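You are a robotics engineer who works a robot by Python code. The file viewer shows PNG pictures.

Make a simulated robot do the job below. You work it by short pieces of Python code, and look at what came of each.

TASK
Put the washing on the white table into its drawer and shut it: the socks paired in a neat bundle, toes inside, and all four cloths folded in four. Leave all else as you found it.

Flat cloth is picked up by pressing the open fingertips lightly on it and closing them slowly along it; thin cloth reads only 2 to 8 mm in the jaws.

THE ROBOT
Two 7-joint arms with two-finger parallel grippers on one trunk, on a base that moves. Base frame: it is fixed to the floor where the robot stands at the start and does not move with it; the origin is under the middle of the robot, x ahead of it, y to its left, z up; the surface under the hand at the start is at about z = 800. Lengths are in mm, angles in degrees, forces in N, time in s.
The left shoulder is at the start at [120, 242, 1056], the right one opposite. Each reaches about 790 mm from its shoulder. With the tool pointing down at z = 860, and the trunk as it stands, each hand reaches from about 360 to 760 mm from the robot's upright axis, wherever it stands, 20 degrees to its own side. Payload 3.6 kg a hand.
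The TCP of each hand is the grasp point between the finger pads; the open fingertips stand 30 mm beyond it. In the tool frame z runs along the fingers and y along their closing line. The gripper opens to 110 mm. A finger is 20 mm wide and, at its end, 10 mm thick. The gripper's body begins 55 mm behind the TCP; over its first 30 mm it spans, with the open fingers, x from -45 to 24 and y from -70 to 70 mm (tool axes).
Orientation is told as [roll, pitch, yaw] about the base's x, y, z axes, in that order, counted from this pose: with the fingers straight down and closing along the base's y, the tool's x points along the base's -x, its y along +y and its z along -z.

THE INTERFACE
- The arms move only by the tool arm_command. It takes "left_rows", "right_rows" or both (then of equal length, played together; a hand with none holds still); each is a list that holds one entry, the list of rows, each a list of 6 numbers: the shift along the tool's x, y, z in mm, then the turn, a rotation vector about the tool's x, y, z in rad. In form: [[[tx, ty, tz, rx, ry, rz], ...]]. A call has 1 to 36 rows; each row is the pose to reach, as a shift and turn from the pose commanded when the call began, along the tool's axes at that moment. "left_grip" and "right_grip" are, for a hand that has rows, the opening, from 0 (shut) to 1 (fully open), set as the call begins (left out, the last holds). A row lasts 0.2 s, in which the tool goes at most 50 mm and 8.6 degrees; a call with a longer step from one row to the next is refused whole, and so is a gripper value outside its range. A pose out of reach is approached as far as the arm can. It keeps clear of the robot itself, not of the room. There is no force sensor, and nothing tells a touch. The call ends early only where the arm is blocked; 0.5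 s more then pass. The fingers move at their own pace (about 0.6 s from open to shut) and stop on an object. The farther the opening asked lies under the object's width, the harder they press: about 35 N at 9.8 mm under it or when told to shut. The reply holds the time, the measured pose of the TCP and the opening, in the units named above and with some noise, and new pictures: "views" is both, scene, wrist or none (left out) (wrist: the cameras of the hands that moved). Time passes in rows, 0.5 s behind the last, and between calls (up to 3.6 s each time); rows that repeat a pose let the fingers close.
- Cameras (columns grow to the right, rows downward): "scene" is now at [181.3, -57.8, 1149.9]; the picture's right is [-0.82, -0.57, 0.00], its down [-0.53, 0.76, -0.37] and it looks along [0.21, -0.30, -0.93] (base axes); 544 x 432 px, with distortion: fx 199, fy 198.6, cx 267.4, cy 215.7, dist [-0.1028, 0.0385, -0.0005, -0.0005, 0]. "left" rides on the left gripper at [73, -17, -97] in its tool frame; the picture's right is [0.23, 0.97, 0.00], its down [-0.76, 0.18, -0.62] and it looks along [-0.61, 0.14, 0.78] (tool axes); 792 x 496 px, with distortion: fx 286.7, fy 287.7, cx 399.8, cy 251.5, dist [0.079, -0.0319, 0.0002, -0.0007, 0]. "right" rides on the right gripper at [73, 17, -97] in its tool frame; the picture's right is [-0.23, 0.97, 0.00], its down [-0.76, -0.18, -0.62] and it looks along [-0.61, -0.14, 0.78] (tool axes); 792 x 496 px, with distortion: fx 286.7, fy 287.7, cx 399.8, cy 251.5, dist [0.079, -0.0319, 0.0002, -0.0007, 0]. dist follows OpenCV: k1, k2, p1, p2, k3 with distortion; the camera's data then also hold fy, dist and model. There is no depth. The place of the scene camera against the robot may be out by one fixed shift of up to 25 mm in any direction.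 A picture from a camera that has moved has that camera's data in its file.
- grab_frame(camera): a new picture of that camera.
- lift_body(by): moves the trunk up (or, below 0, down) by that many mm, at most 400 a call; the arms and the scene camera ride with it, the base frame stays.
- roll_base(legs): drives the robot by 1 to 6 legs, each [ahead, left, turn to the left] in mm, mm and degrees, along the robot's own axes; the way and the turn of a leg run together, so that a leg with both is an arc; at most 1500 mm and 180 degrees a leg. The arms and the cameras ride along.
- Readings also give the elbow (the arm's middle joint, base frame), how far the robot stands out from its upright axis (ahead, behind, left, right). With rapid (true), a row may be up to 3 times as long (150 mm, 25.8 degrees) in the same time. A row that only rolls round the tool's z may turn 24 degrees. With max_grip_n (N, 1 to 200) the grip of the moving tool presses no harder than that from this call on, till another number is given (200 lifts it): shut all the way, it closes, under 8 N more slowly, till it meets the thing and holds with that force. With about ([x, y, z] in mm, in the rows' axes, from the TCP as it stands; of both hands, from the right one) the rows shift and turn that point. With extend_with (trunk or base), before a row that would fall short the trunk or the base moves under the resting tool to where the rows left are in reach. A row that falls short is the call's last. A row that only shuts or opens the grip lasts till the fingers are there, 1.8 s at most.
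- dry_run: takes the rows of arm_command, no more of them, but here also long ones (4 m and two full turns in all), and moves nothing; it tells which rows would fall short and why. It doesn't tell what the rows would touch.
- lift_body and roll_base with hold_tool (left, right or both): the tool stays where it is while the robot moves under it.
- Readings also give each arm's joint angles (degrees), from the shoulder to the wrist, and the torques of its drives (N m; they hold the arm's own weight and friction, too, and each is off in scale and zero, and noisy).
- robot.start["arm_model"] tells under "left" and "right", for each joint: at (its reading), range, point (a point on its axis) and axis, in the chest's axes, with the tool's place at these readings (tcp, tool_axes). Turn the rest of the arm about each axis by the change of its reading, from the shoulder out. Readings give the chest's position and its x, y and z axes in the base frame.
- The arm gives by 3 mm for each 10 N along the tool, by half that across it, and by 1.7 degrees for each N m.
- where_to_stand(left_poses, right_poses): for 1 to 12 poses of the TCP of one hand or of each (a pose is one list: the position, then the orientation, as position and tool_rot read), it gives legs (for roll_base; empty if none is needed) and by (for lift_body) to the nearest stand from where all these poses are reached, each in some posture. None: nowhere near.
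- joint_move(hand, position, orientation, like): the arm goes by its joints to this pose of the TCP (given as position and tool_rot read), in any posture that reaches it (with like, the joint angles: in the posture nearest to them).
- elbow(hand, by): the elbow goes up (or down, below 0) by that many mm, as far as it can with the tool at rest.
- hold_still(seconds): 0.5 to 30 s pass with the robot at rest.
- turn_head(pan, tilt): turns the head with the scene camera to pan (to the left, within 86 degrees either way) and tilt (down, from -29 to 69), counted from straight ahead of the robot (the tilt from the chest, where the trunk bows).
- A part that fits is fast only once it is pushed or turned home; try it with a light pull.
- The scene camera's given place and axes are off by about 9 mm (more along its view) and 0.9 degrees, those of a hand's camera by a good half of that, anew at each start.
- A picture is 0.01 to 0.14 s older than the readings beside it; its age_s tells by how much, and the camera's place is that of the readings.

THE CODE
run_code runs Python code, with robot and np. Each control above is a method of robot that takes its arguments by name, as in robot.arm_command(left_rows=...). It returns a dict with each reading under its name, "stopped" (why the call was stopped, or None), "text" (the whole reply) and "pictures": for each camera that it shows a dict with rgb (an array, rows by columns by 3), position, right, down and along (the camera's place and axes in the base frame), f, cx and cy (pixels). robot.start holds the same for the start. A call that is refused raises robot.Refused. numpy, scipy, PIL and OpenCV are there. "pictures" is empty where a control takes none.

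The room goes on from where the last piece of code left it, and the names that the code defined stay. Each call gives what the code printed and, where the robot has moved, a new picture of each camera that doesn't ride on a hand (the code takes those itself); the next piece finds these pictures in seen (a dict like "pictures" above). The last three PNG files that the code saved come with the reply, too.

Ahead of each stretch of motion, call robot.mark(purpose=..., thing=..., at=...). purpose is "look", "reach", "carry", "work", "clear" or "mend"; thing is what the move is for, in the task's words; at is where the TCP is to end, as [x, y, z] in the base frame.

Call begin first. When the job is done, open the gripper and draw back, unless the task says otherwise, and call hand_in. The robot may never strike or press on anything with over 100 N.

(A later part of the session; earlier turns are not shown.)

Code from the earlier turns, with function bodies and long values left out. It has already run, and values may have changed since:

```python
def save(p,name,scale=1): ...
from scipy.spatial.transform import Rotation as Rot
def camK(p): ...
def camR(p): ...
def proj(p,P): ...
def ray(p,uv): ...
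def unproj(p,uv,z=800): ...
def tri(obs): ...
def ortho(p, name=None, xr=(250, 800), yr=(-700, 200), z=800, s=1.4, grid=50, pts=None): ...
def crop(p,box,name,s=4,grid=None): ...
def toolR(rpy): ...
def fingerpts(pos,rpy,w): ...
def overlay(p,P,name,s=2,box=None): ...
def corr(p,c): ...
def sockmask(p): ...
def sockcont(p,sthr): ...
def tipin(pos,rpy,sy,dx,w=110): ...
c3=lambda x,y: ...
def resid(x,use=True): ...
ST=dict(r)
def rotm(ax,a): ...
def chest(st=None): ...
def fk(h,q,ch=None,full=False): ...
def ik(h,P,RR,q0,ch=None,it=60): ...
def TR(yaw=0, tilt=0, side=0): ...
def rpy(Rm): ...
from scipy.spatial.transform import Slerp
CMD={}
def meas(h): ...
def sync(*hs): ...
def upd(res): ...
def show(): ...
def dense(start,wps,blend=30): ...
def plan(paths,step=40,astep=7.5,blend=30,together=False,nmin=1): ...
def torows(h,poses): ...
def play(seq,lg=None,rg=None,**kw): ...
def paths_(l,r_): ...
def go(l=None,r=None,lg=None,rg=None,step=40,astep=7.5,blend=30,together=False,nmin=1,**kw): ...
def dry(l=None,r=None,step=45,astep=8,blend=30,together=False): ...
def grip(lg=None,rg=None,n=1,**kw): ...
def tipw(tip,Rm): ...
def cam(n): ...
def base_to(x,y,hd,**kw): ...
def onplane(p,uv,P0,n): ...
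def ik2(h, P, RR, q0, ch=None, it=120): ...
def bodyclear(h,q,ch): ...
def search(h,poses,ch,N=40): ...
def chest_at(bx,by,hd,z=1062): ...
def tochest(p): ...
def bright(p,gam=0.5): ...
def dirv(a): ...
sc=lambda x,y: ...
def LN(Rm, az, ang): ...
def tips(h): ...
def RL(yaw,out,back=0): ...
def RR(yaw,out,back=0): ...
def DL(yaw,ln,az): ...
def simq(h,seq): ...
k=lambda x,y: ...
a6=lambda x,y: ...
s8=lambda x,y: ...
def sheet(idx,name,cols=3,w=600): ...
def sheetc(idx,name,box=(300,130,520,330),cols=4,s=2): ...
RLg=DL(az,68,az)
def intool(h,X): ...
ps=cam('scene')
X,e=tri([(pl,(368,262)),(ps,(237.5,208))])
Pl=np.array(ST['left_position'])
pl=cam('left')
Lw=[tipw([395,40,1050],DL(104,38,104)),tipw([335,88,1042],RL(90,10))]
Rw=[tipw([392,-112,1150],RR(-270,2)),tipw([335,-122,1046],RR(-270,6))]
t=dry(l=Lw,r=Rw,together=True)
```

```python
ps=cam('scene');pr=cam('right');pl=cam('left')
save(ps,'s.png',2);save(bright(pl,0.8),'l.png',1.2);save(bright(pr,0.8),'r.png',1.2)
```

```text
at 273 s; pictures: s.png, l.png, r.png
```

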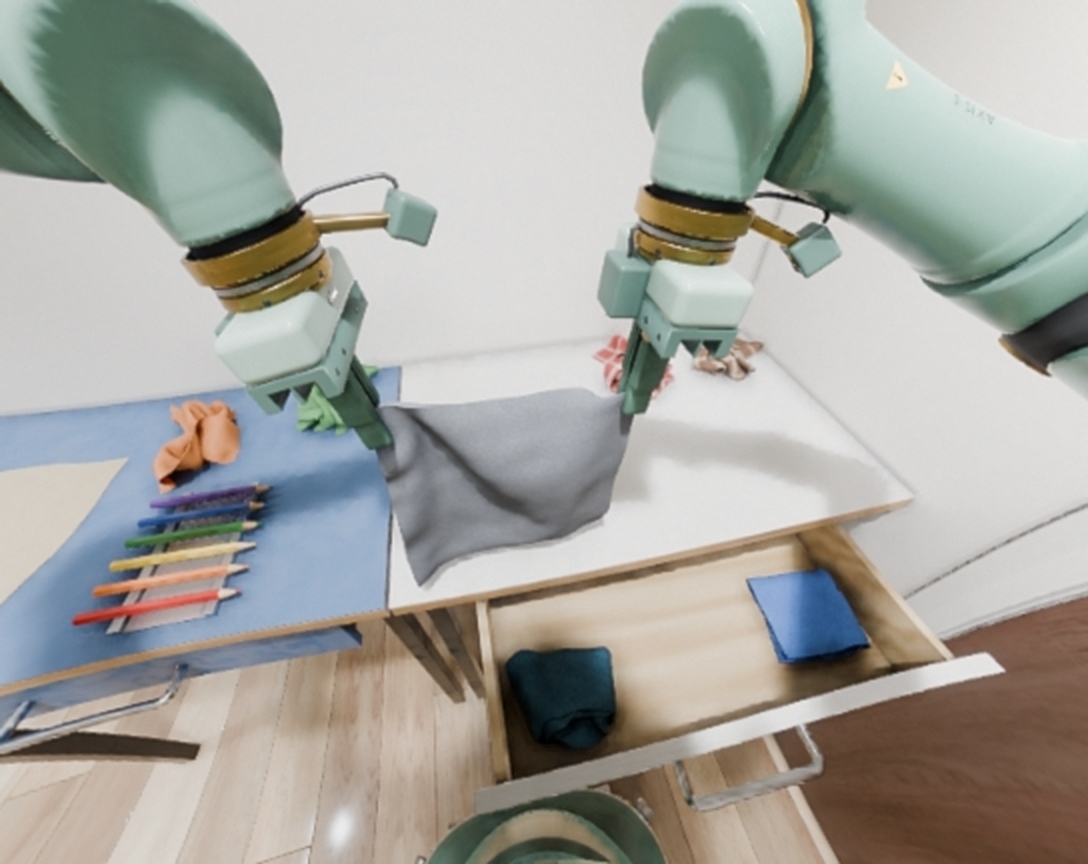

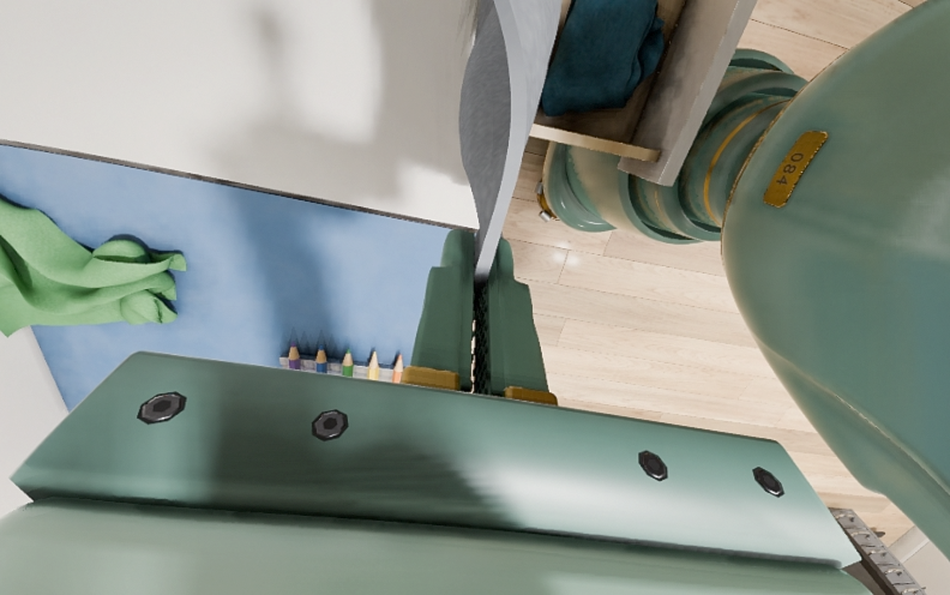

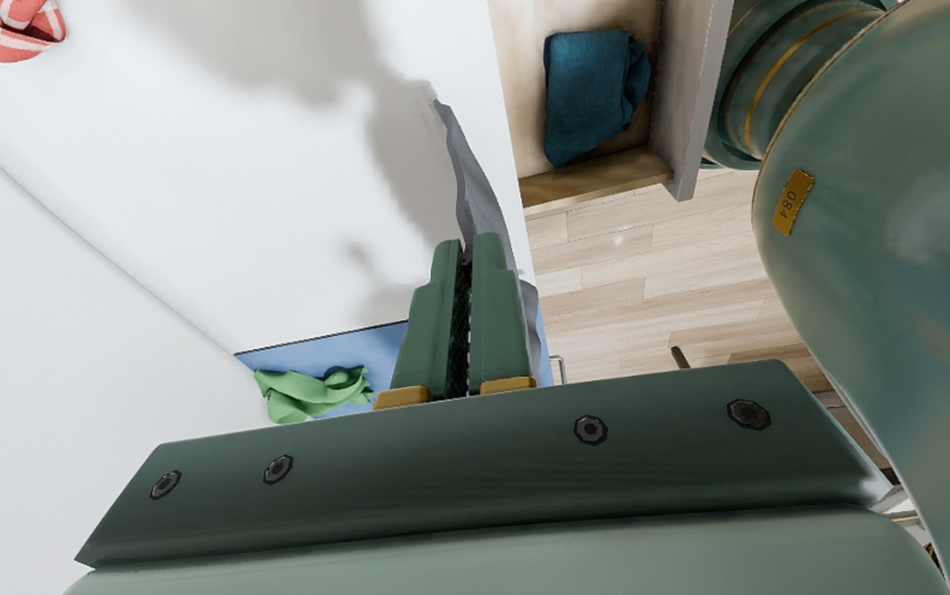

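```python
print(tri([(pr,(362.5,82)),(ps,(303.5,256))]));print(tri([(pr,(447,240)),(ps,(210.5,293.5))]))
crop(bright(ps,0.9),(170,170,340,310),'s.png',6,10)
crop(bright(pr,0.8),(340,50,480,310),'r.png',4,10)
for uv in [(190,203),(205,203),(250,200),(290,195),(309,198)]: print(onplane(ps,uv,[335,0,0],np.array([1.,0,0])).round())
print(tips('left'),tips('right'))
```

```text
(array([ 359.2, -132.1,  841.7]), [1.1339988770250238, 1.1339988770249745])
(array([302.3,  99. , 833.5]), [0.11462345986031083, 0.1146234598603139])
[[ 335.   78. 1073.]]
[[ 335.   57. 1070.]]
[[ 335.  -12. 1065.]]
[[ 335.  -76. 1066.]]
[[ 335. -109. 1054.]]
[ 335.   88. 1042.] [ 335. -122. 1046.]
at 273 s; pictures: s.png, r.png
```

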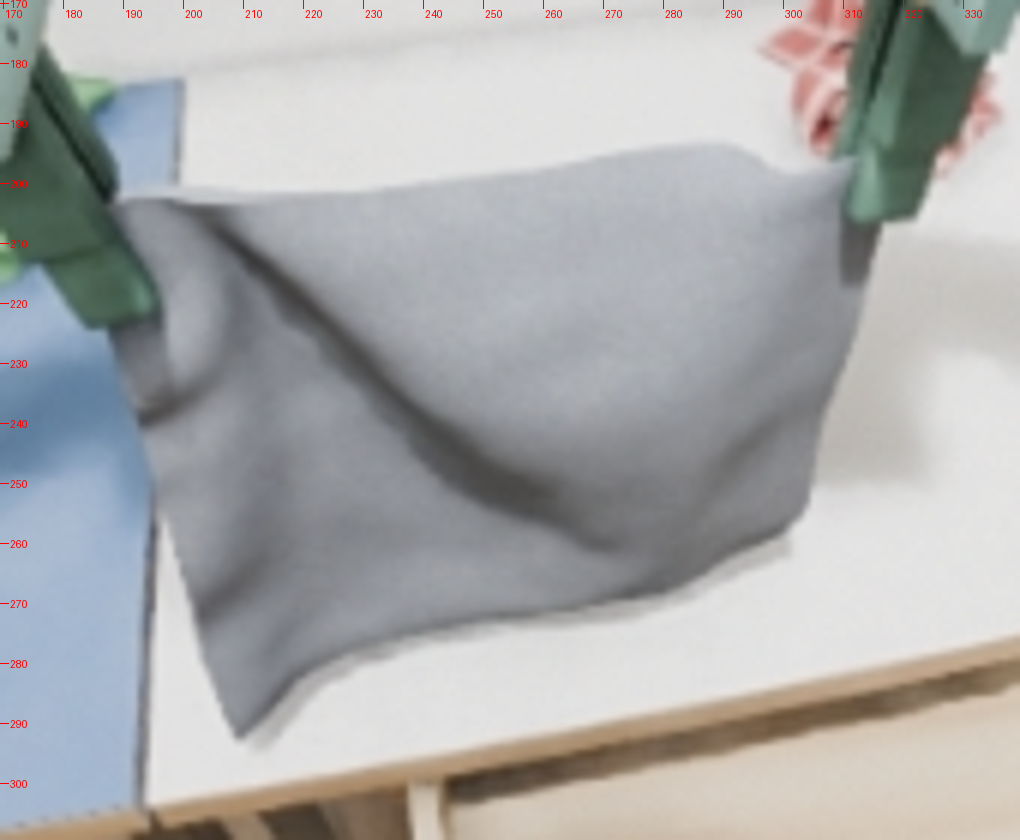

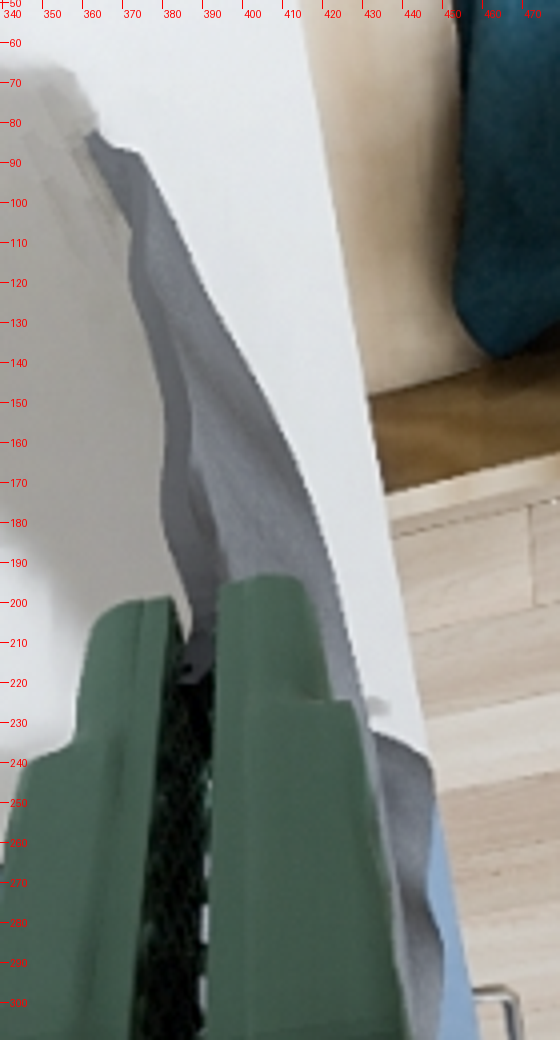

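```python
robot.mark(purpose='work',thing='grey cloth',at=[520,92,922])
def pair(x,z,ll=10,lr=6,yl=90,yr=-128,dz=0): return tipw([x,yl,z],RL(90,ll)),tipw([x,yr,z+dz],RR(-270,lr))
W=[pair(338,1012,dz=-4),pair(415,980,dz=-4),pair(475,935,dz=-3),pair(515,892,dz=-2)]
Lw=[w[0] for w in W];Rw=[w[1] for w in W]
t=dry(l=Lw,r=Rw,together=True)
if 'every row' in t:
    go(l=Lw,r=Rw,together=True,step=24,blend=20);show()
    ps=cam('scene');pr=cam('right');pl=cam('left')
    save(ps,'s.png',2);ortho(pl,'l.png',xr=(290,600),yr=(-200,160),z=802,s=2.5,grid=20);ortho(pr,'r.png',xr=(290,600),yr=(-200,160),z=802,s=2.5,grid=20)
```

```text
7 rows: every row is in reach
l [514.8  92.4 921.9] [ 0.4 10.1 90.2] w 3.4 d [-0.2 -2.8  0.4] q [ 105.   14. -109.   63.  -94.   83.  -69.] el [ 303.  311. 1168.]
r [ 514.5 -129.3  917.6] [ 0.  -6.  90.1] w 4.3 d [-0.5  1.8 -2.2] q [  87.   25.  -75.   70. -136.  110.   97.] el [ 287. -323. 1091.]
t 275.6 base [-90.9, 22.5, 0.2] chest [-25.2, 22.8, 1153.4] out [662.0, 324.0, 364.0, 423.0]
at 276 s; pictures: scene, s.png, l.png, r.png
```

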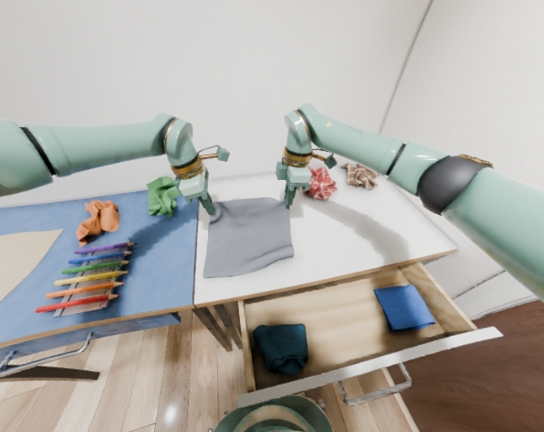

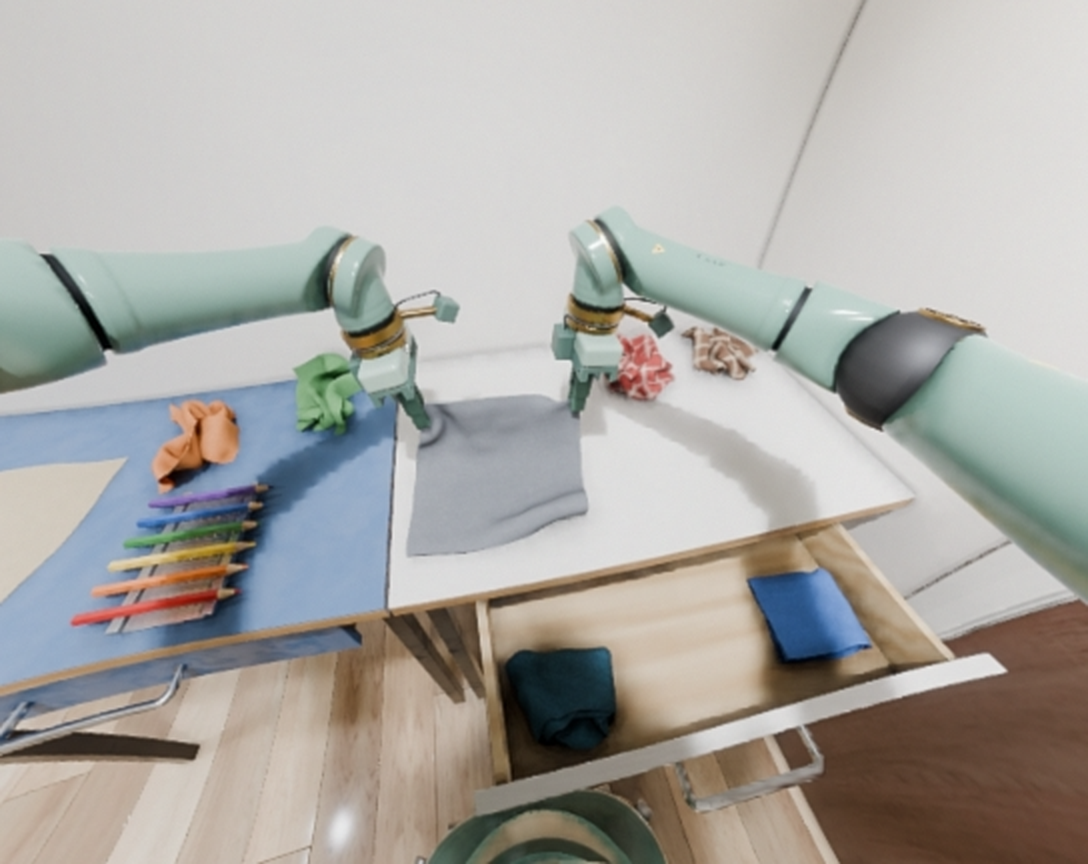

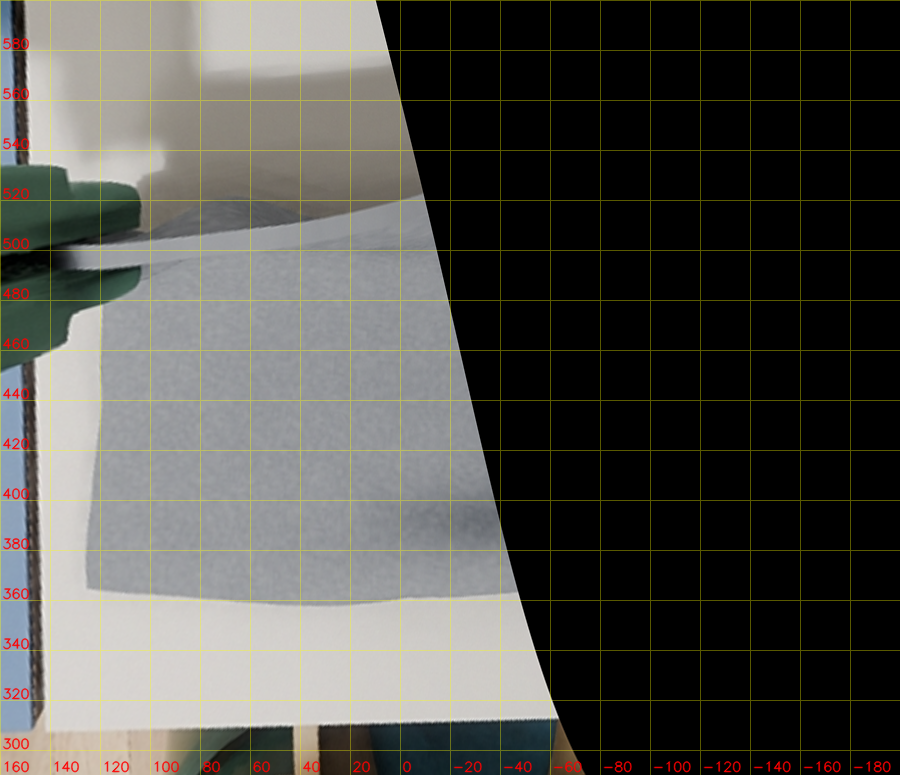

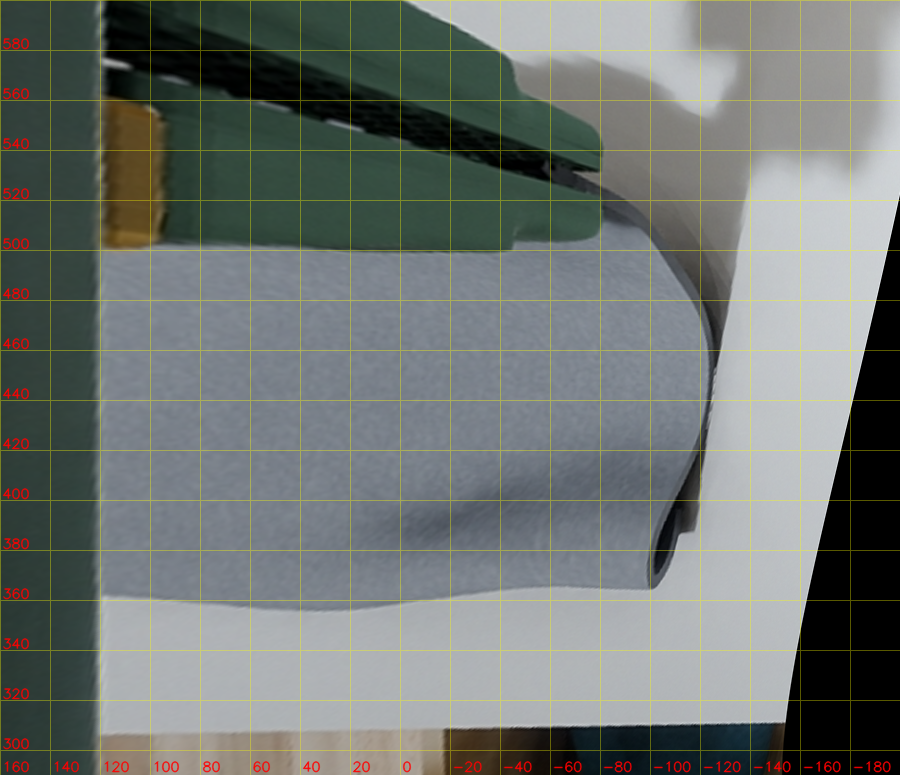

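```python
pr=cam('right');ps=cam('scene')
save(pr,'r.png',1.2)
uv=proj(pr,np.array([[385,-110,805.]]))[0];print(uv)
u,v=uv.astype(int)
crop(pr,(u-100,max(v-60,0),u+80,v+90),'c.png',6,10);crop(ps,(195,185,315,290),'s.png',8,10)
```

```text
[588.2 116.7]
at 276 s; pictures: r.png, c.png, s.png
```

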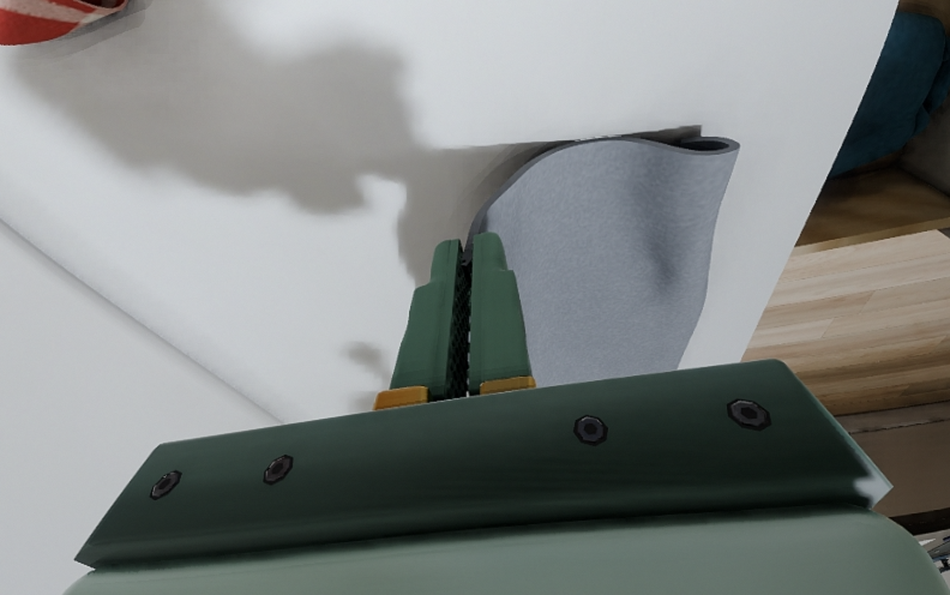

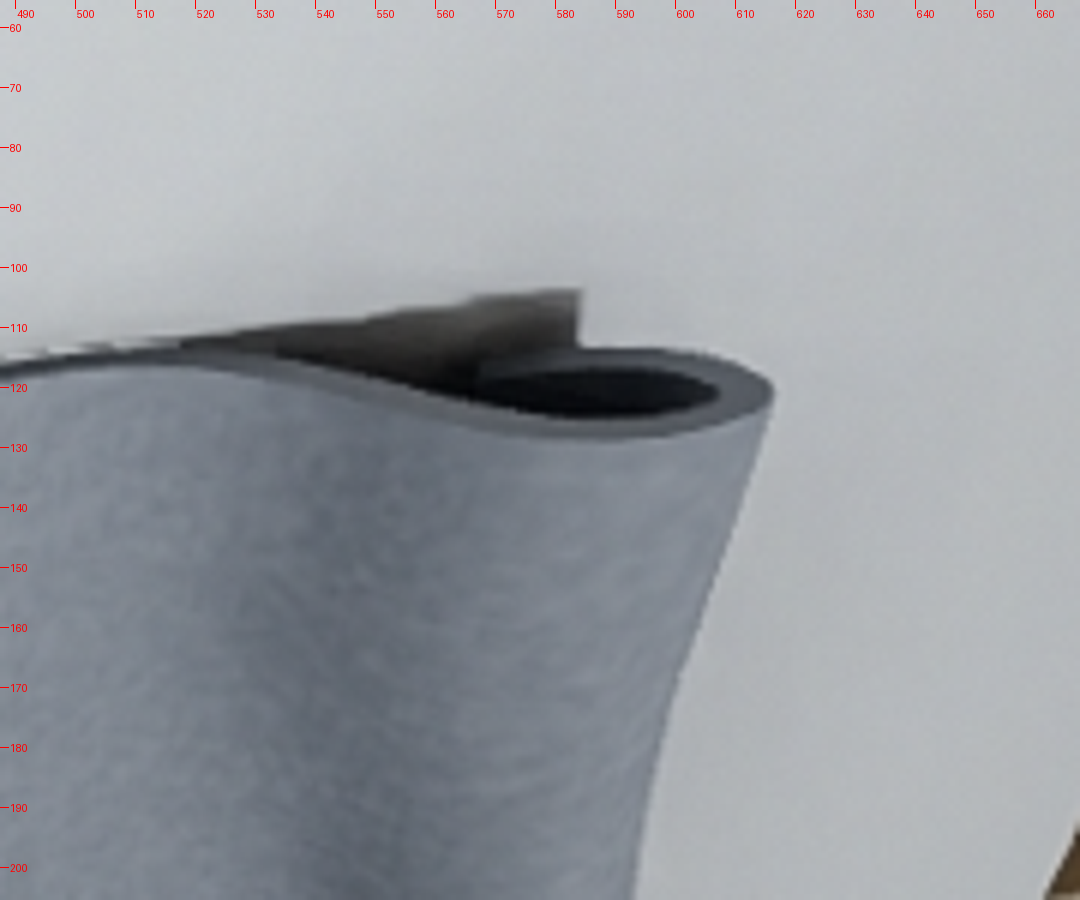

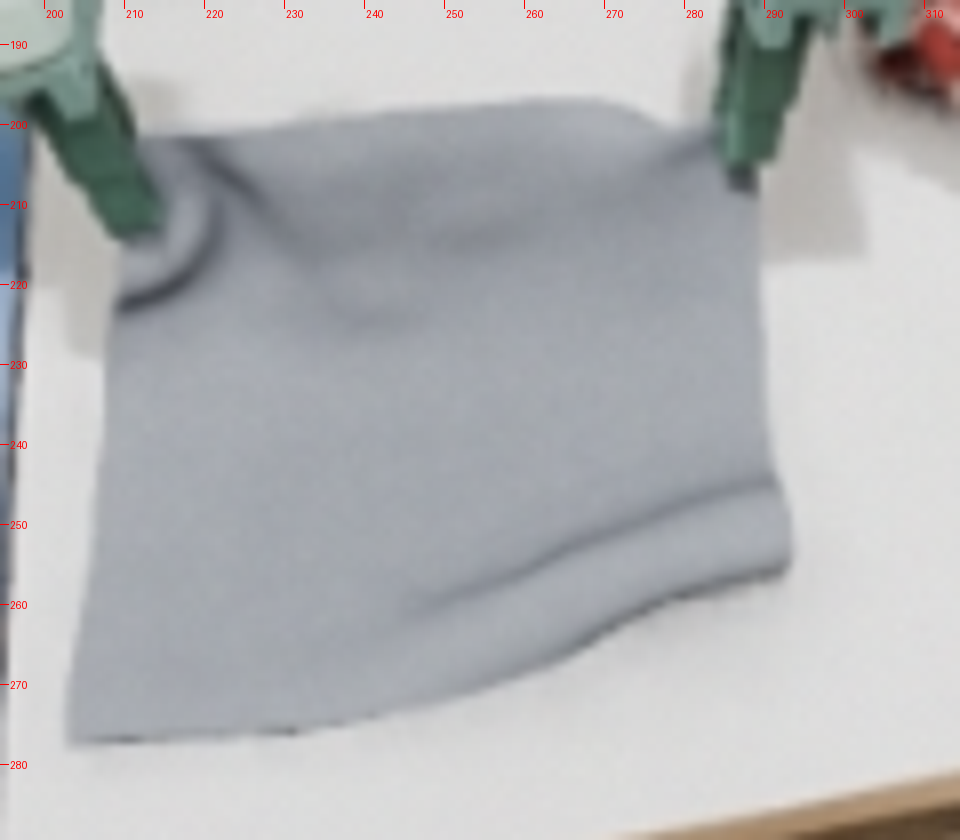

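```python
robot.mark(purpose='mend',thing='grey cloth',at=[565,-131,920])
Lw=[tipw([568,92,892],RL(90,10,7))];Rw=[tipw([570,-128,892],RR(-270,6,7))]
t=dry(l=Lw,r=Rw,together=True)
if 'every row' in t:
    go(l=Lw,r=Rw,together=True,step=22);show()
    ps=cam('scene');pr=cam('right');pl=cam('left')
    crop(ps,(185,170,325,290),'s.png',7,10);ortho(pl,'l.png',xr=(290,620),yr=(-200,160),z=802,s=2.5,grid=20);ortho(pr,'r.png',xr=(290,620),yr=(-200,160),z=802,s=2.5,grid=20)
```

```text
2 rows: every row is in reach
l [566.1  94.9 922.2] [-7.   9.9 88.7] w 3.4 d [ 1.7 -2.3  0.9] q [ 103.    8. -108.   50.  -95.   79.  -75.] el [ 305.  283. 1157.]
r [ 564.9 -129.5  920.2] [-7.  -5.8 91.1] w 4.3 d [-1.5  1.6 -1.4] q [  88.   20.  -74.   58. -137.  103.   94.] el [ 292. -296. 1096.]
t 276.8 base [-90.9, 22.5, 0.2] chest [-25.1, 22.7, 1153.4] out [707.0, 324.0, 337.0, 396.0]
at 277 s; pictures: scene, s.png, l.png, r.png
```

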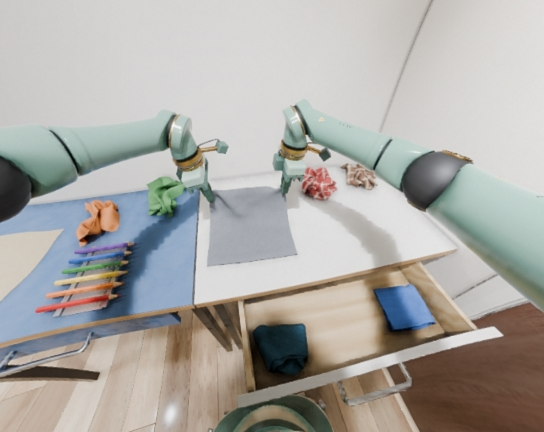

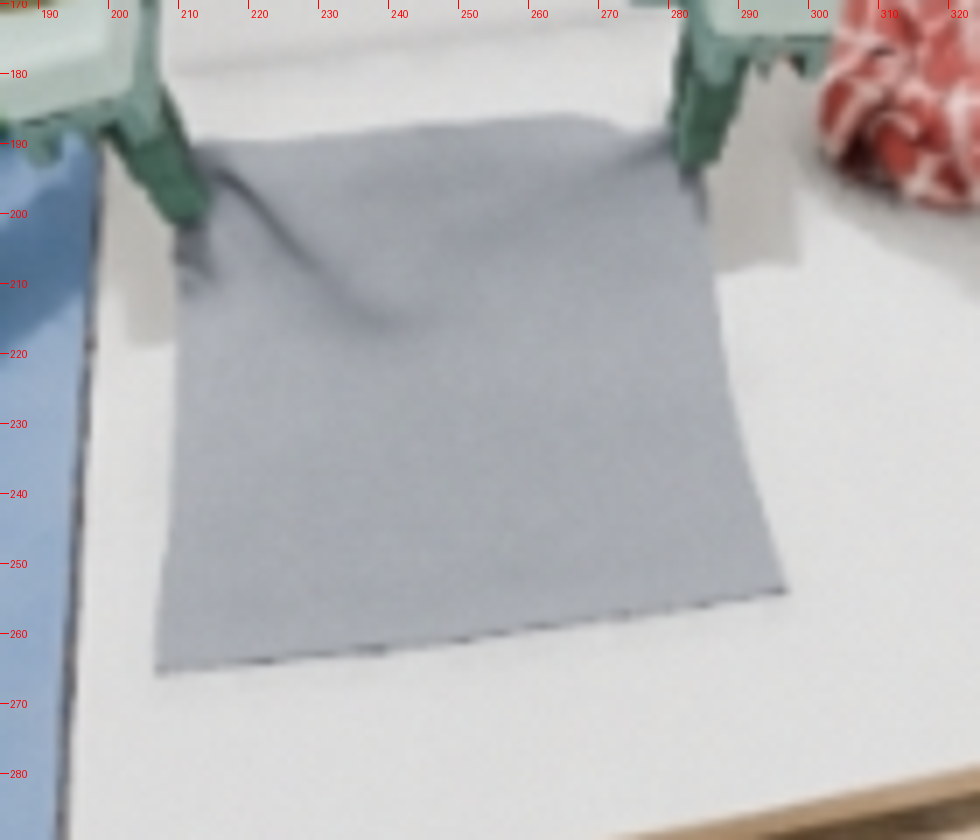

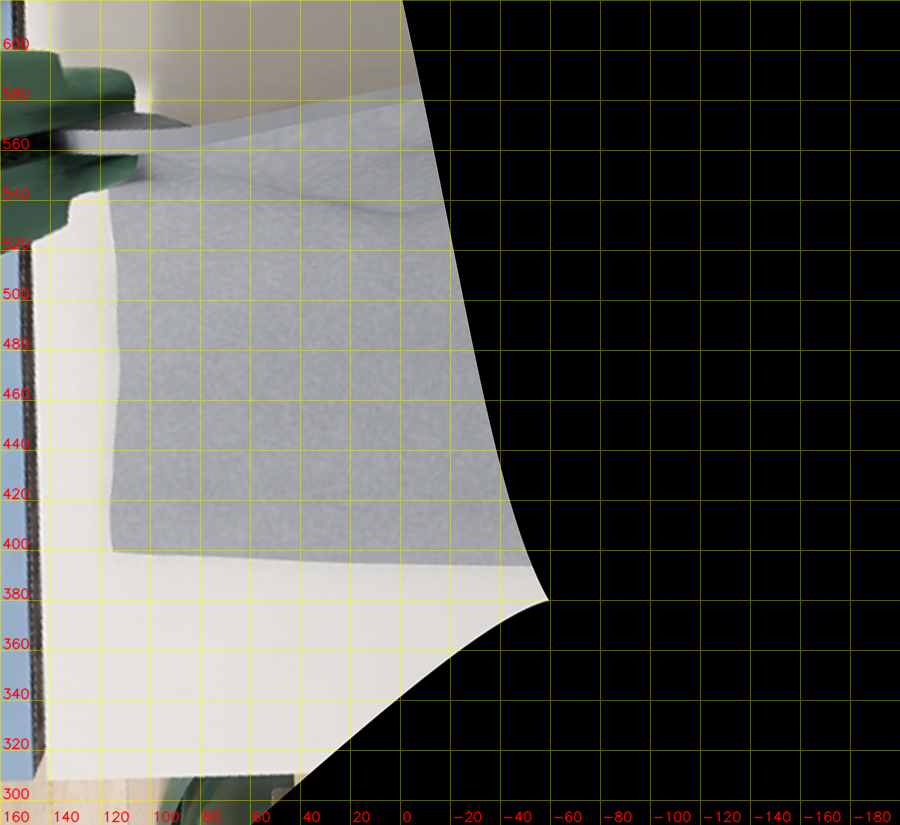

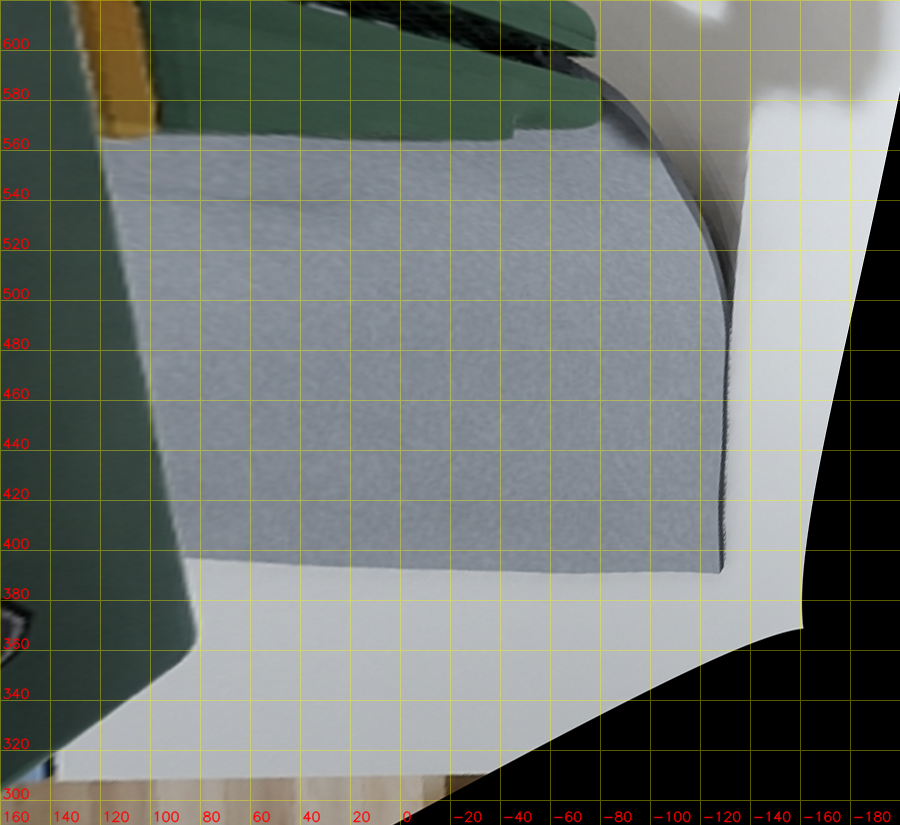

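```python
robot.mark(purpose='work',thing='grey cloth',at=[400,104,842])
Lw=[tipw([520,97,893],RL(90,10,12)),tipw([468,101,880],RL(90,9,22)),tipw([432,104,850],RL(90,8,32)),tipw([418,104,819],RL(90,8,38))]
Rw=[tipw([514,-125,899],RR(-270,6,12)),tipw([456,-123,886],RR(-270,6,22)),tipw([415,-121,852],RR(-270,6,32)),tipw([399,-121,819],RR(-270,6,38))]
t=dry(l=Lw,r=Rw,together=True)
if 'every row' in t:
    go(l=Lw,r=Rw,together=True,step=24,blend=20);show()
    ps=cam('scene');pr=cam('right');pl=cam('left')
    crop(ps,(165,190,345,310),'s.png',6,10);save(pl,'l.png',1.2);save(pr,'r.png',1.2)
```

```text
6 rows: left hand would fall short: row 6 (row 6: joint 5 at its end (1 is at the shoulder); short by 9.0 mm and 1.0 degrees; another posture of the arm reaches the last pose; with extend_with the robot looks for a place from which the rows are in reach)
right hand would fall short: row 6 (row 6: joint 5, 7 at its end (1 is at the shoulder); short by 28.0 mm and 5.0 degrees; another posture of the arm reaches the last pose; with extend_with the robot looks for a place from which the rows are in reach)
at 277 s; pictures: scene
```

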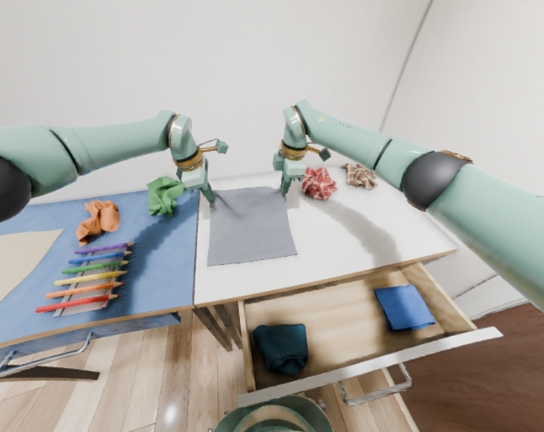

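```python
def foldpath(h,pts,R0,R1):
    S=Slerp([0,1],Rot.from_matrix([R0,R1]));n=len(pts)
    return [tipw(p,S([(k+1)/n if k<n-1 else 1]).as_matrix()[0]) for k,p in enumerate(pts)]
Lp=[[520,97,893],[468,101,880],[432,104,850],[418,104,819]]
Rp=[[514,-125,899],[456,-123,886],[415,-121,852],[399,-121,819]]
for yaw,ln,az_ in [(65,33,155),(70,33,160),(75,30,165),(55,33,145)]:
    print('L',yaw,ln,az_);dry(l=foldpath('left',Lp,CMD['left'][1],DL(yaw,ln,az_)))
for yaw,ln,az_ in [(-245,33,-155),(-250,30,-160),(-235,33,-145),(-225,33,-135),(-245,25,-155)]:
    print('R',yaw,ln,az_);dry(r=foldpath('right',Rp,CMD['right'][1],DL(yaw,ln,az_)))
```

```text
L 65 33 155
6 rows: every row is in reach
L 70 33 160
6 rows: every row is in reach
L 75 30 165
6 rows: every row is in reach
L 55 33 145
7 rows: every row is in reach
R -245 33 -155
6 rows: every row is in reach
R -250 30 -160
6 rows: every row is in reach
R -235 33 -145
7 rows: every row is in reach
R -225 33 -135
8 rows: every row is in reach
R -245 25 -155
6 rows: every row is in reach
at 277 s; pictures: scene
```

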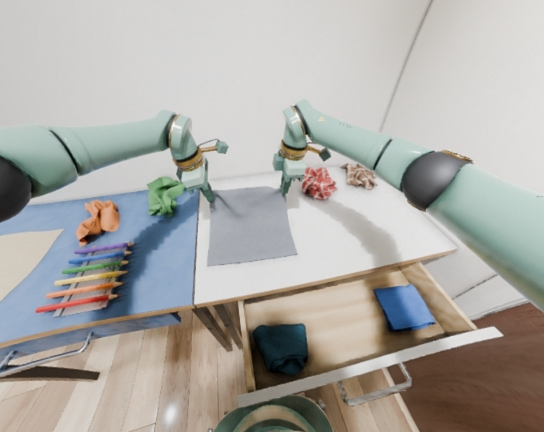

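```python
Lw=foldpath('left',Lp,CMD['left'][1],DL(72,33,162));Rw=foldpath('right',Rp,CMD['right'][1],DL(-248,33,-158))
t=dry(l=Lw,r=Rw,together=True,step=24)
if 'every row' in t:
    go(l=Lw,r=Rw,together=True,step=24,blend=20);show()
    ps=cam('scene');pr=cam('right');pl=cam('left')
    crop(ps,(165,190,345,310),'s.png',6,10);save(pl,'l.png',1.2);save(pr,'r.png',1.2)
```

```text
10 rows: every row is in reach
l [403.5 106.8 845.5] [-33.   0.  72.] w 3.1 d [ 1.  -2.2  1.3] q [ 104.   27. -123.  116. -159.   66.  -14.] el [ 279.  387. 1156.]
r [ 384.4 -127.4  843.5] [-32.9   0.  112.3] w 4.2 d [ 0.5 -0.3 -0.7] q [  91.   48. -110.  124. -163.   68.  145.] el [ 222. -430. 1101.]
t 279.8 base [-90.9, 22.4, 0.2] chest [-25.3, 22.6, 1153.6] out [522.0, 324.0, 435.0, 524.0]
at 280 s; pictures: scene, s.png, l.png, r.png
```

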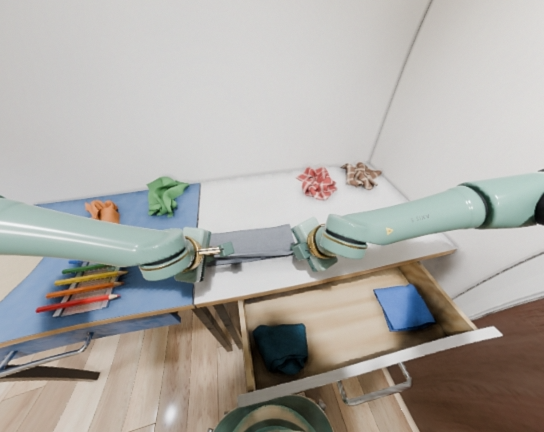

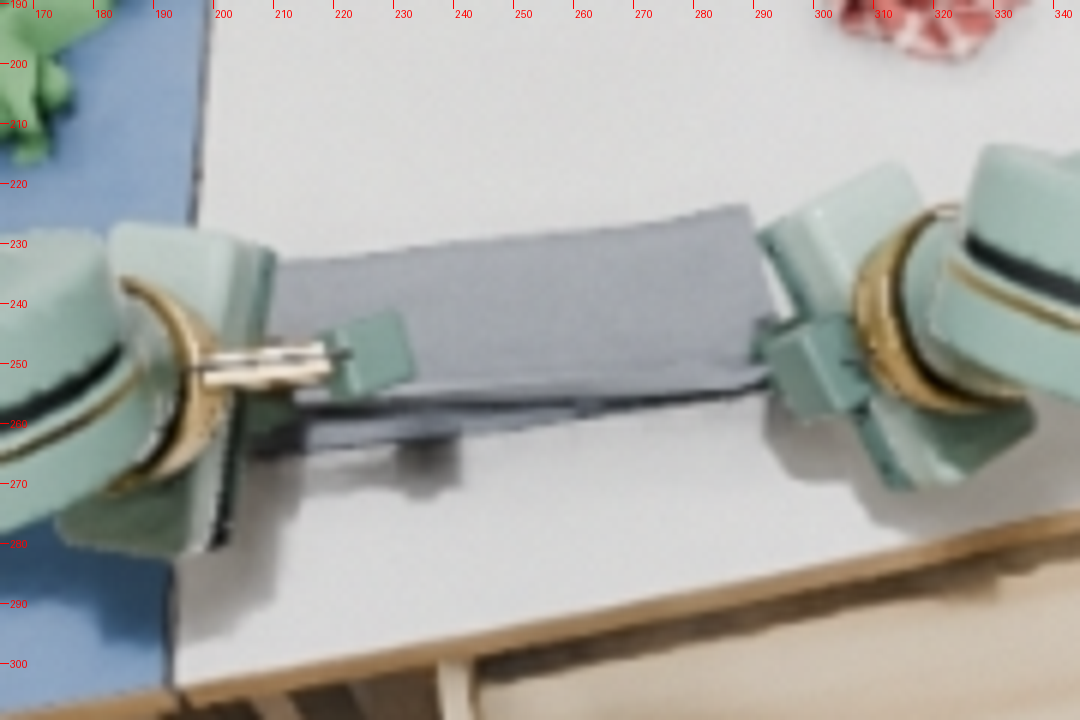

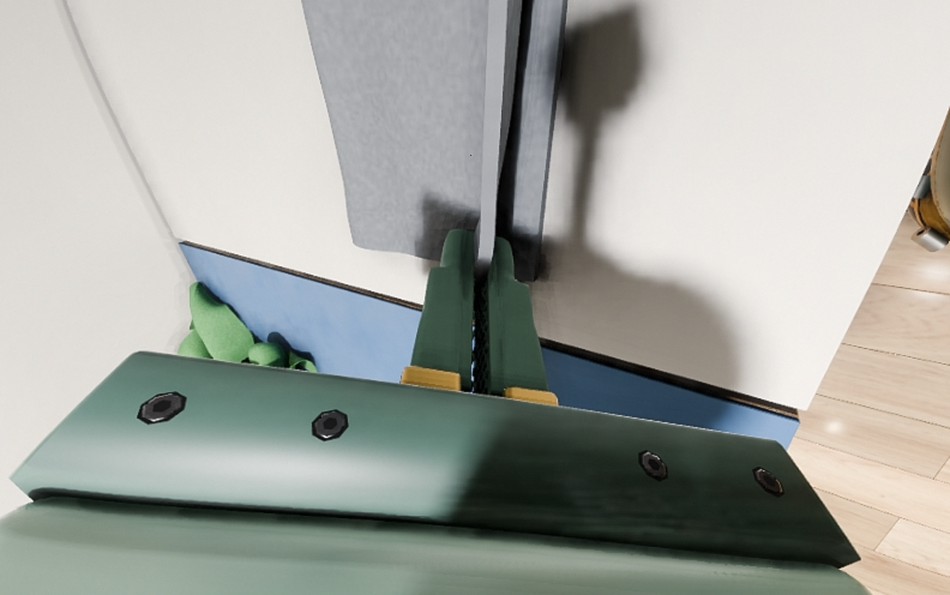

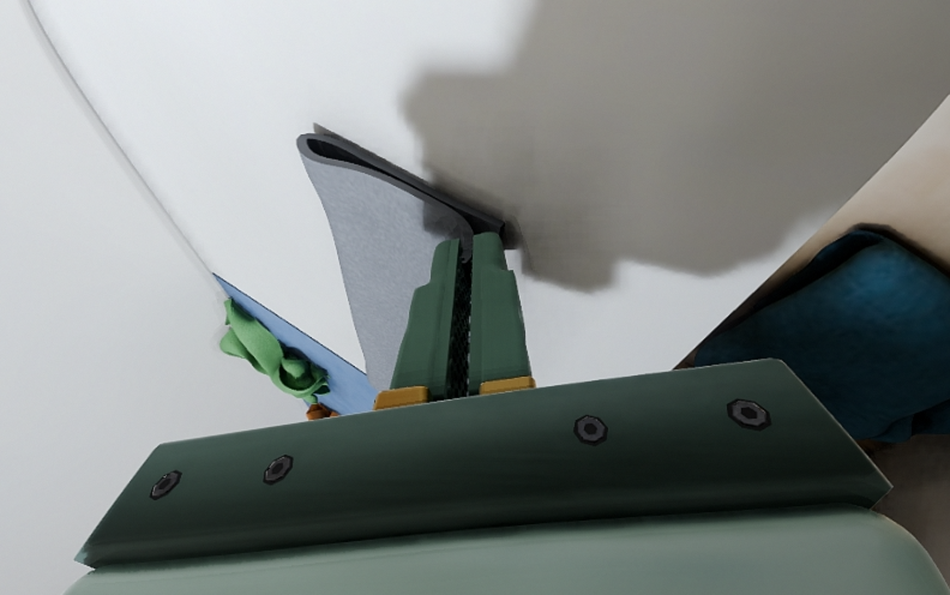

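```python
print('R fold',unproj(pr,(248,120),808).round(),'R corner',unproj(pr,(420,189),802).round())
print('L fold',unproj(pl,(293,203),808).round(),'L corner',unproj(pl,(446,234),802).round())
print(unproj(ps,[(211,233),(250,229),(289,224)],810).round())
crop(pr,(230,80,460,260),'r.png',5,10)
```

```text
R fold [[ 508. -125.  808.]] R corner [[ 395. -130.  802.]]
L fold [[510. 114. 808.]] L corner [[400. 116. 802.]]
[[ 505.  107.  810.]
 [ 500.  -11.  810.]
 [ 499. -132.  810.]]
at 280 s; pictures: r.png
```

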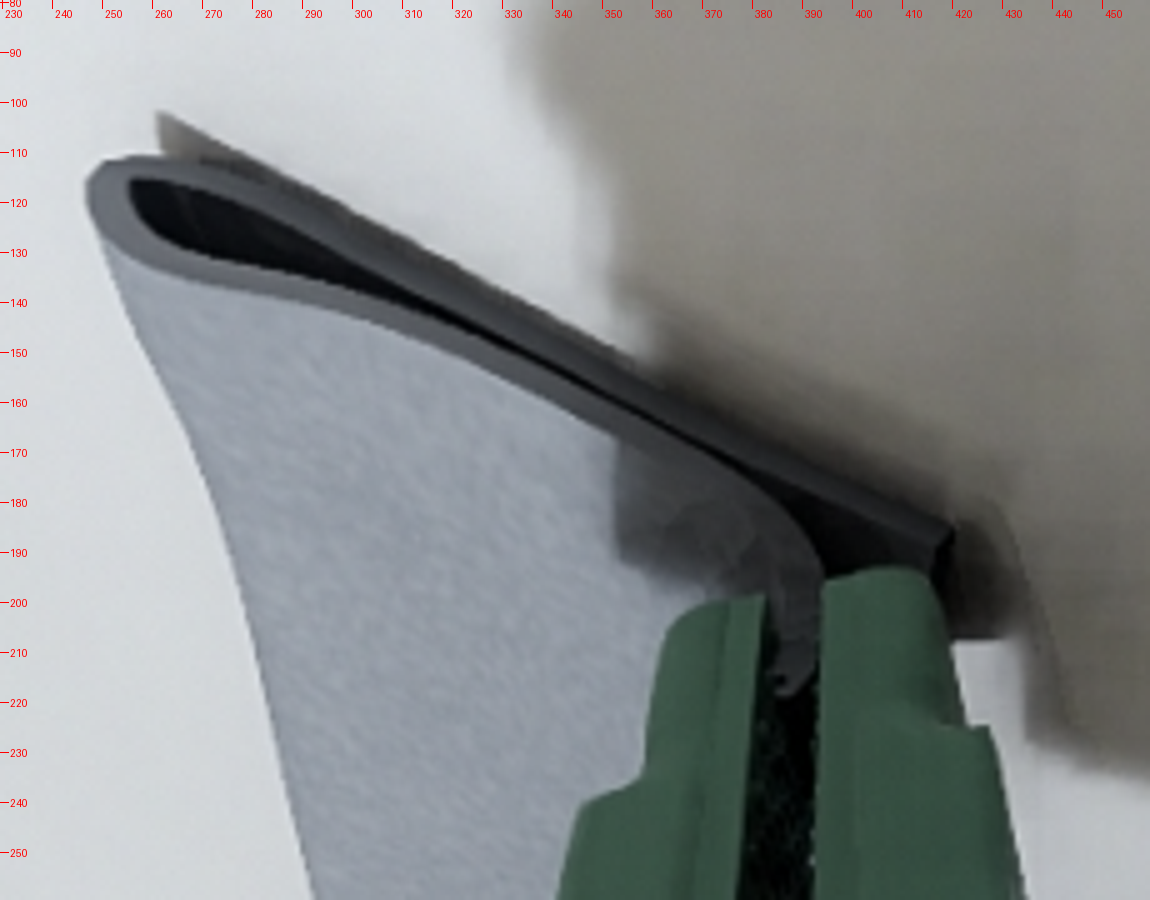

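```python
RLf=CMD['left'][1];RRf=CMD['right'][1]
go(l=[tipw([426,105,818],RLf)],r=[tipw([407,-121,818],RRf)])
robot.mark(purpose='clear',thing='grey cloth',at=[385,190,930])
grip(lg=15,rg=15,max_grip_n=100)
Lw=[tipw([408,128,832],RLf),tipw([395,165,875],DL(70,22,150)),tipw([385,200,915],DL(65,10,140))]
Rw=[tipw([392,-140,830],RRf),tipw([390,-160,870],DL(-235,20,-150)),tipw([405,-140,900],DL(-205,8,-150))]
t=dry(l=Lw,r=Rw,together=True)
if 'every row' in t:
    go(l=Lw,r=Rw,together=True,step=30,blend=15);show()
    ps=cam('scene');pr=cam('right')
    crop(ps,(165,190,345,310),'s.png',6,10);save(pr,'r.png',1.2);ortho(ps,'o.png',xr=(330,560),yr=(-200,160),z=806,s=2.5,grid=20)
```

```text
8 rows: every row is in reach
l [381.1 202.7 946.4] [-9.8  2.6 64.6] w 15.1 d [ 0.1 -0.6  1.9] q [ 127.   41. -127.  116. -102.   66.  -64.] el [ 222.  454. 1252.]
r [ 401.4 -140.6  930.5] [ -6.8   4.8 155. ] w 15.0 d [0.  1.5 0.8] q [ 115.   40. -115.  111. -112.   77.   73.] el [ 248. -398. 1207.]
t 283.3 base [-90.9, 22.5, 0.2] chest [-26.9, 22.4, 1153.8] out [561.0, 324.0, 503.0, 493.0]
at 283 s; pictures: scene, s.png, r.png, o.png
```

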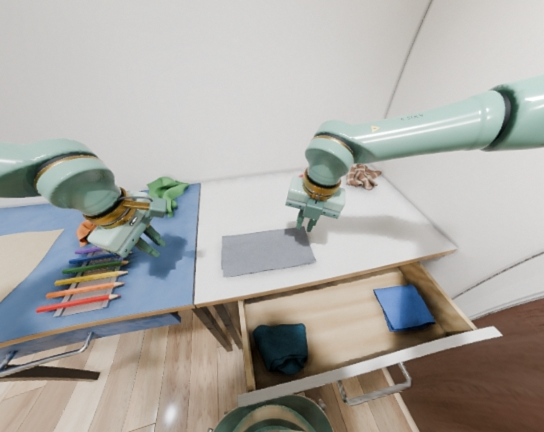

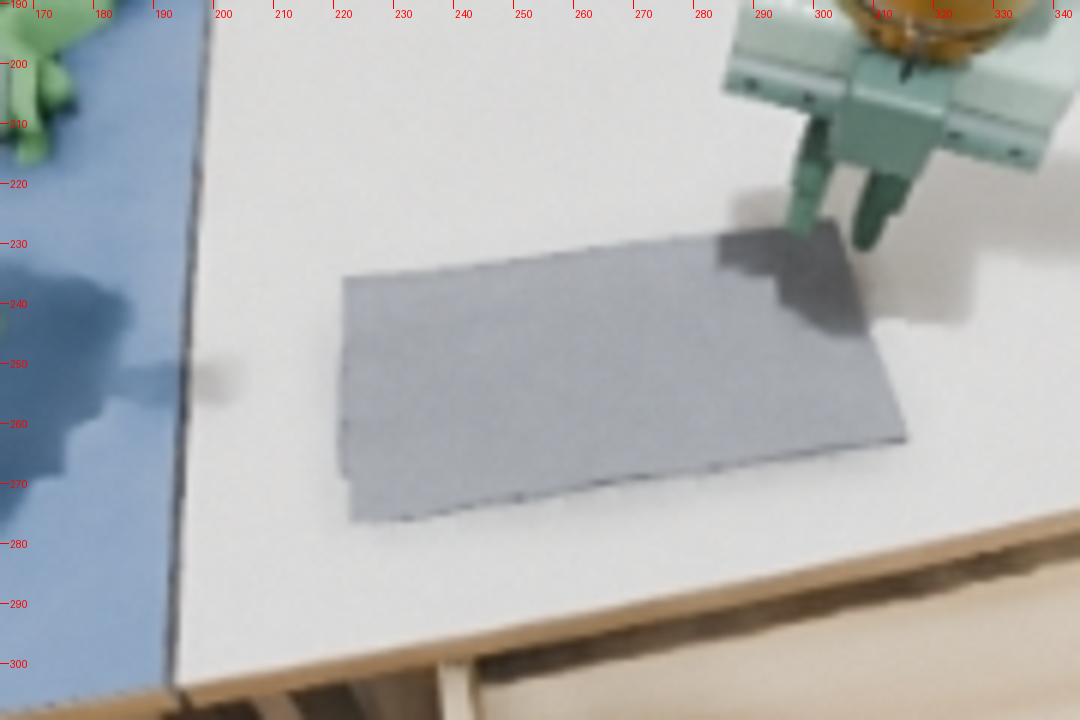

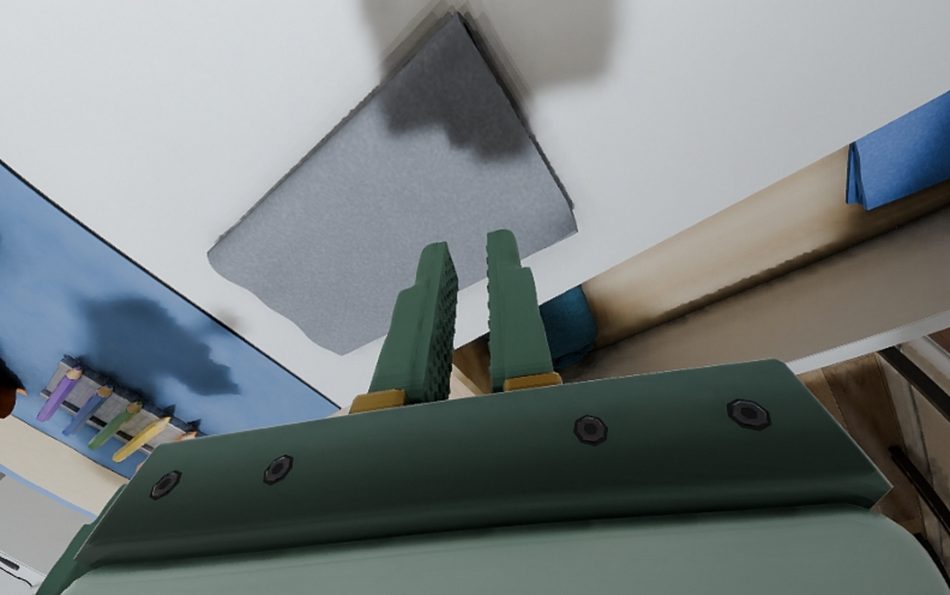

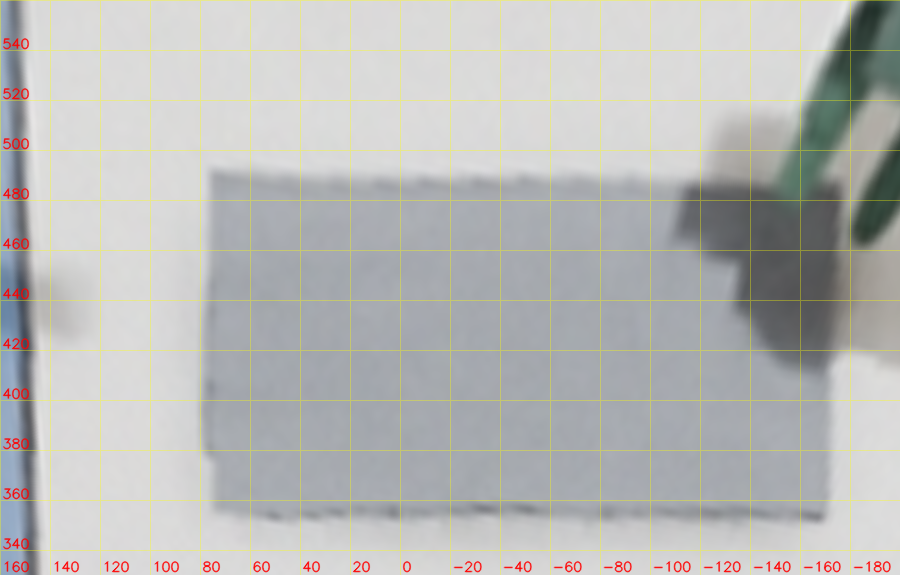

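```python
pr=cam('right');ps=cam('scene');pl=cam('left')
ortho(bright(pr,0.8),'o.png',xr=(330,520),yr=(-200,110),z=803,s=3.5,grid=20)
crop(bright(pr,0.8),(420,110,520,220),'r.png',7,10)
ortho(bright(pl,0.9),'l.png',xr=(330,520),yr=(-200,110),z=803,s=3.5,grid=20)
```

```text
at 284 s; pictures: o.png, r.png, l.png
```

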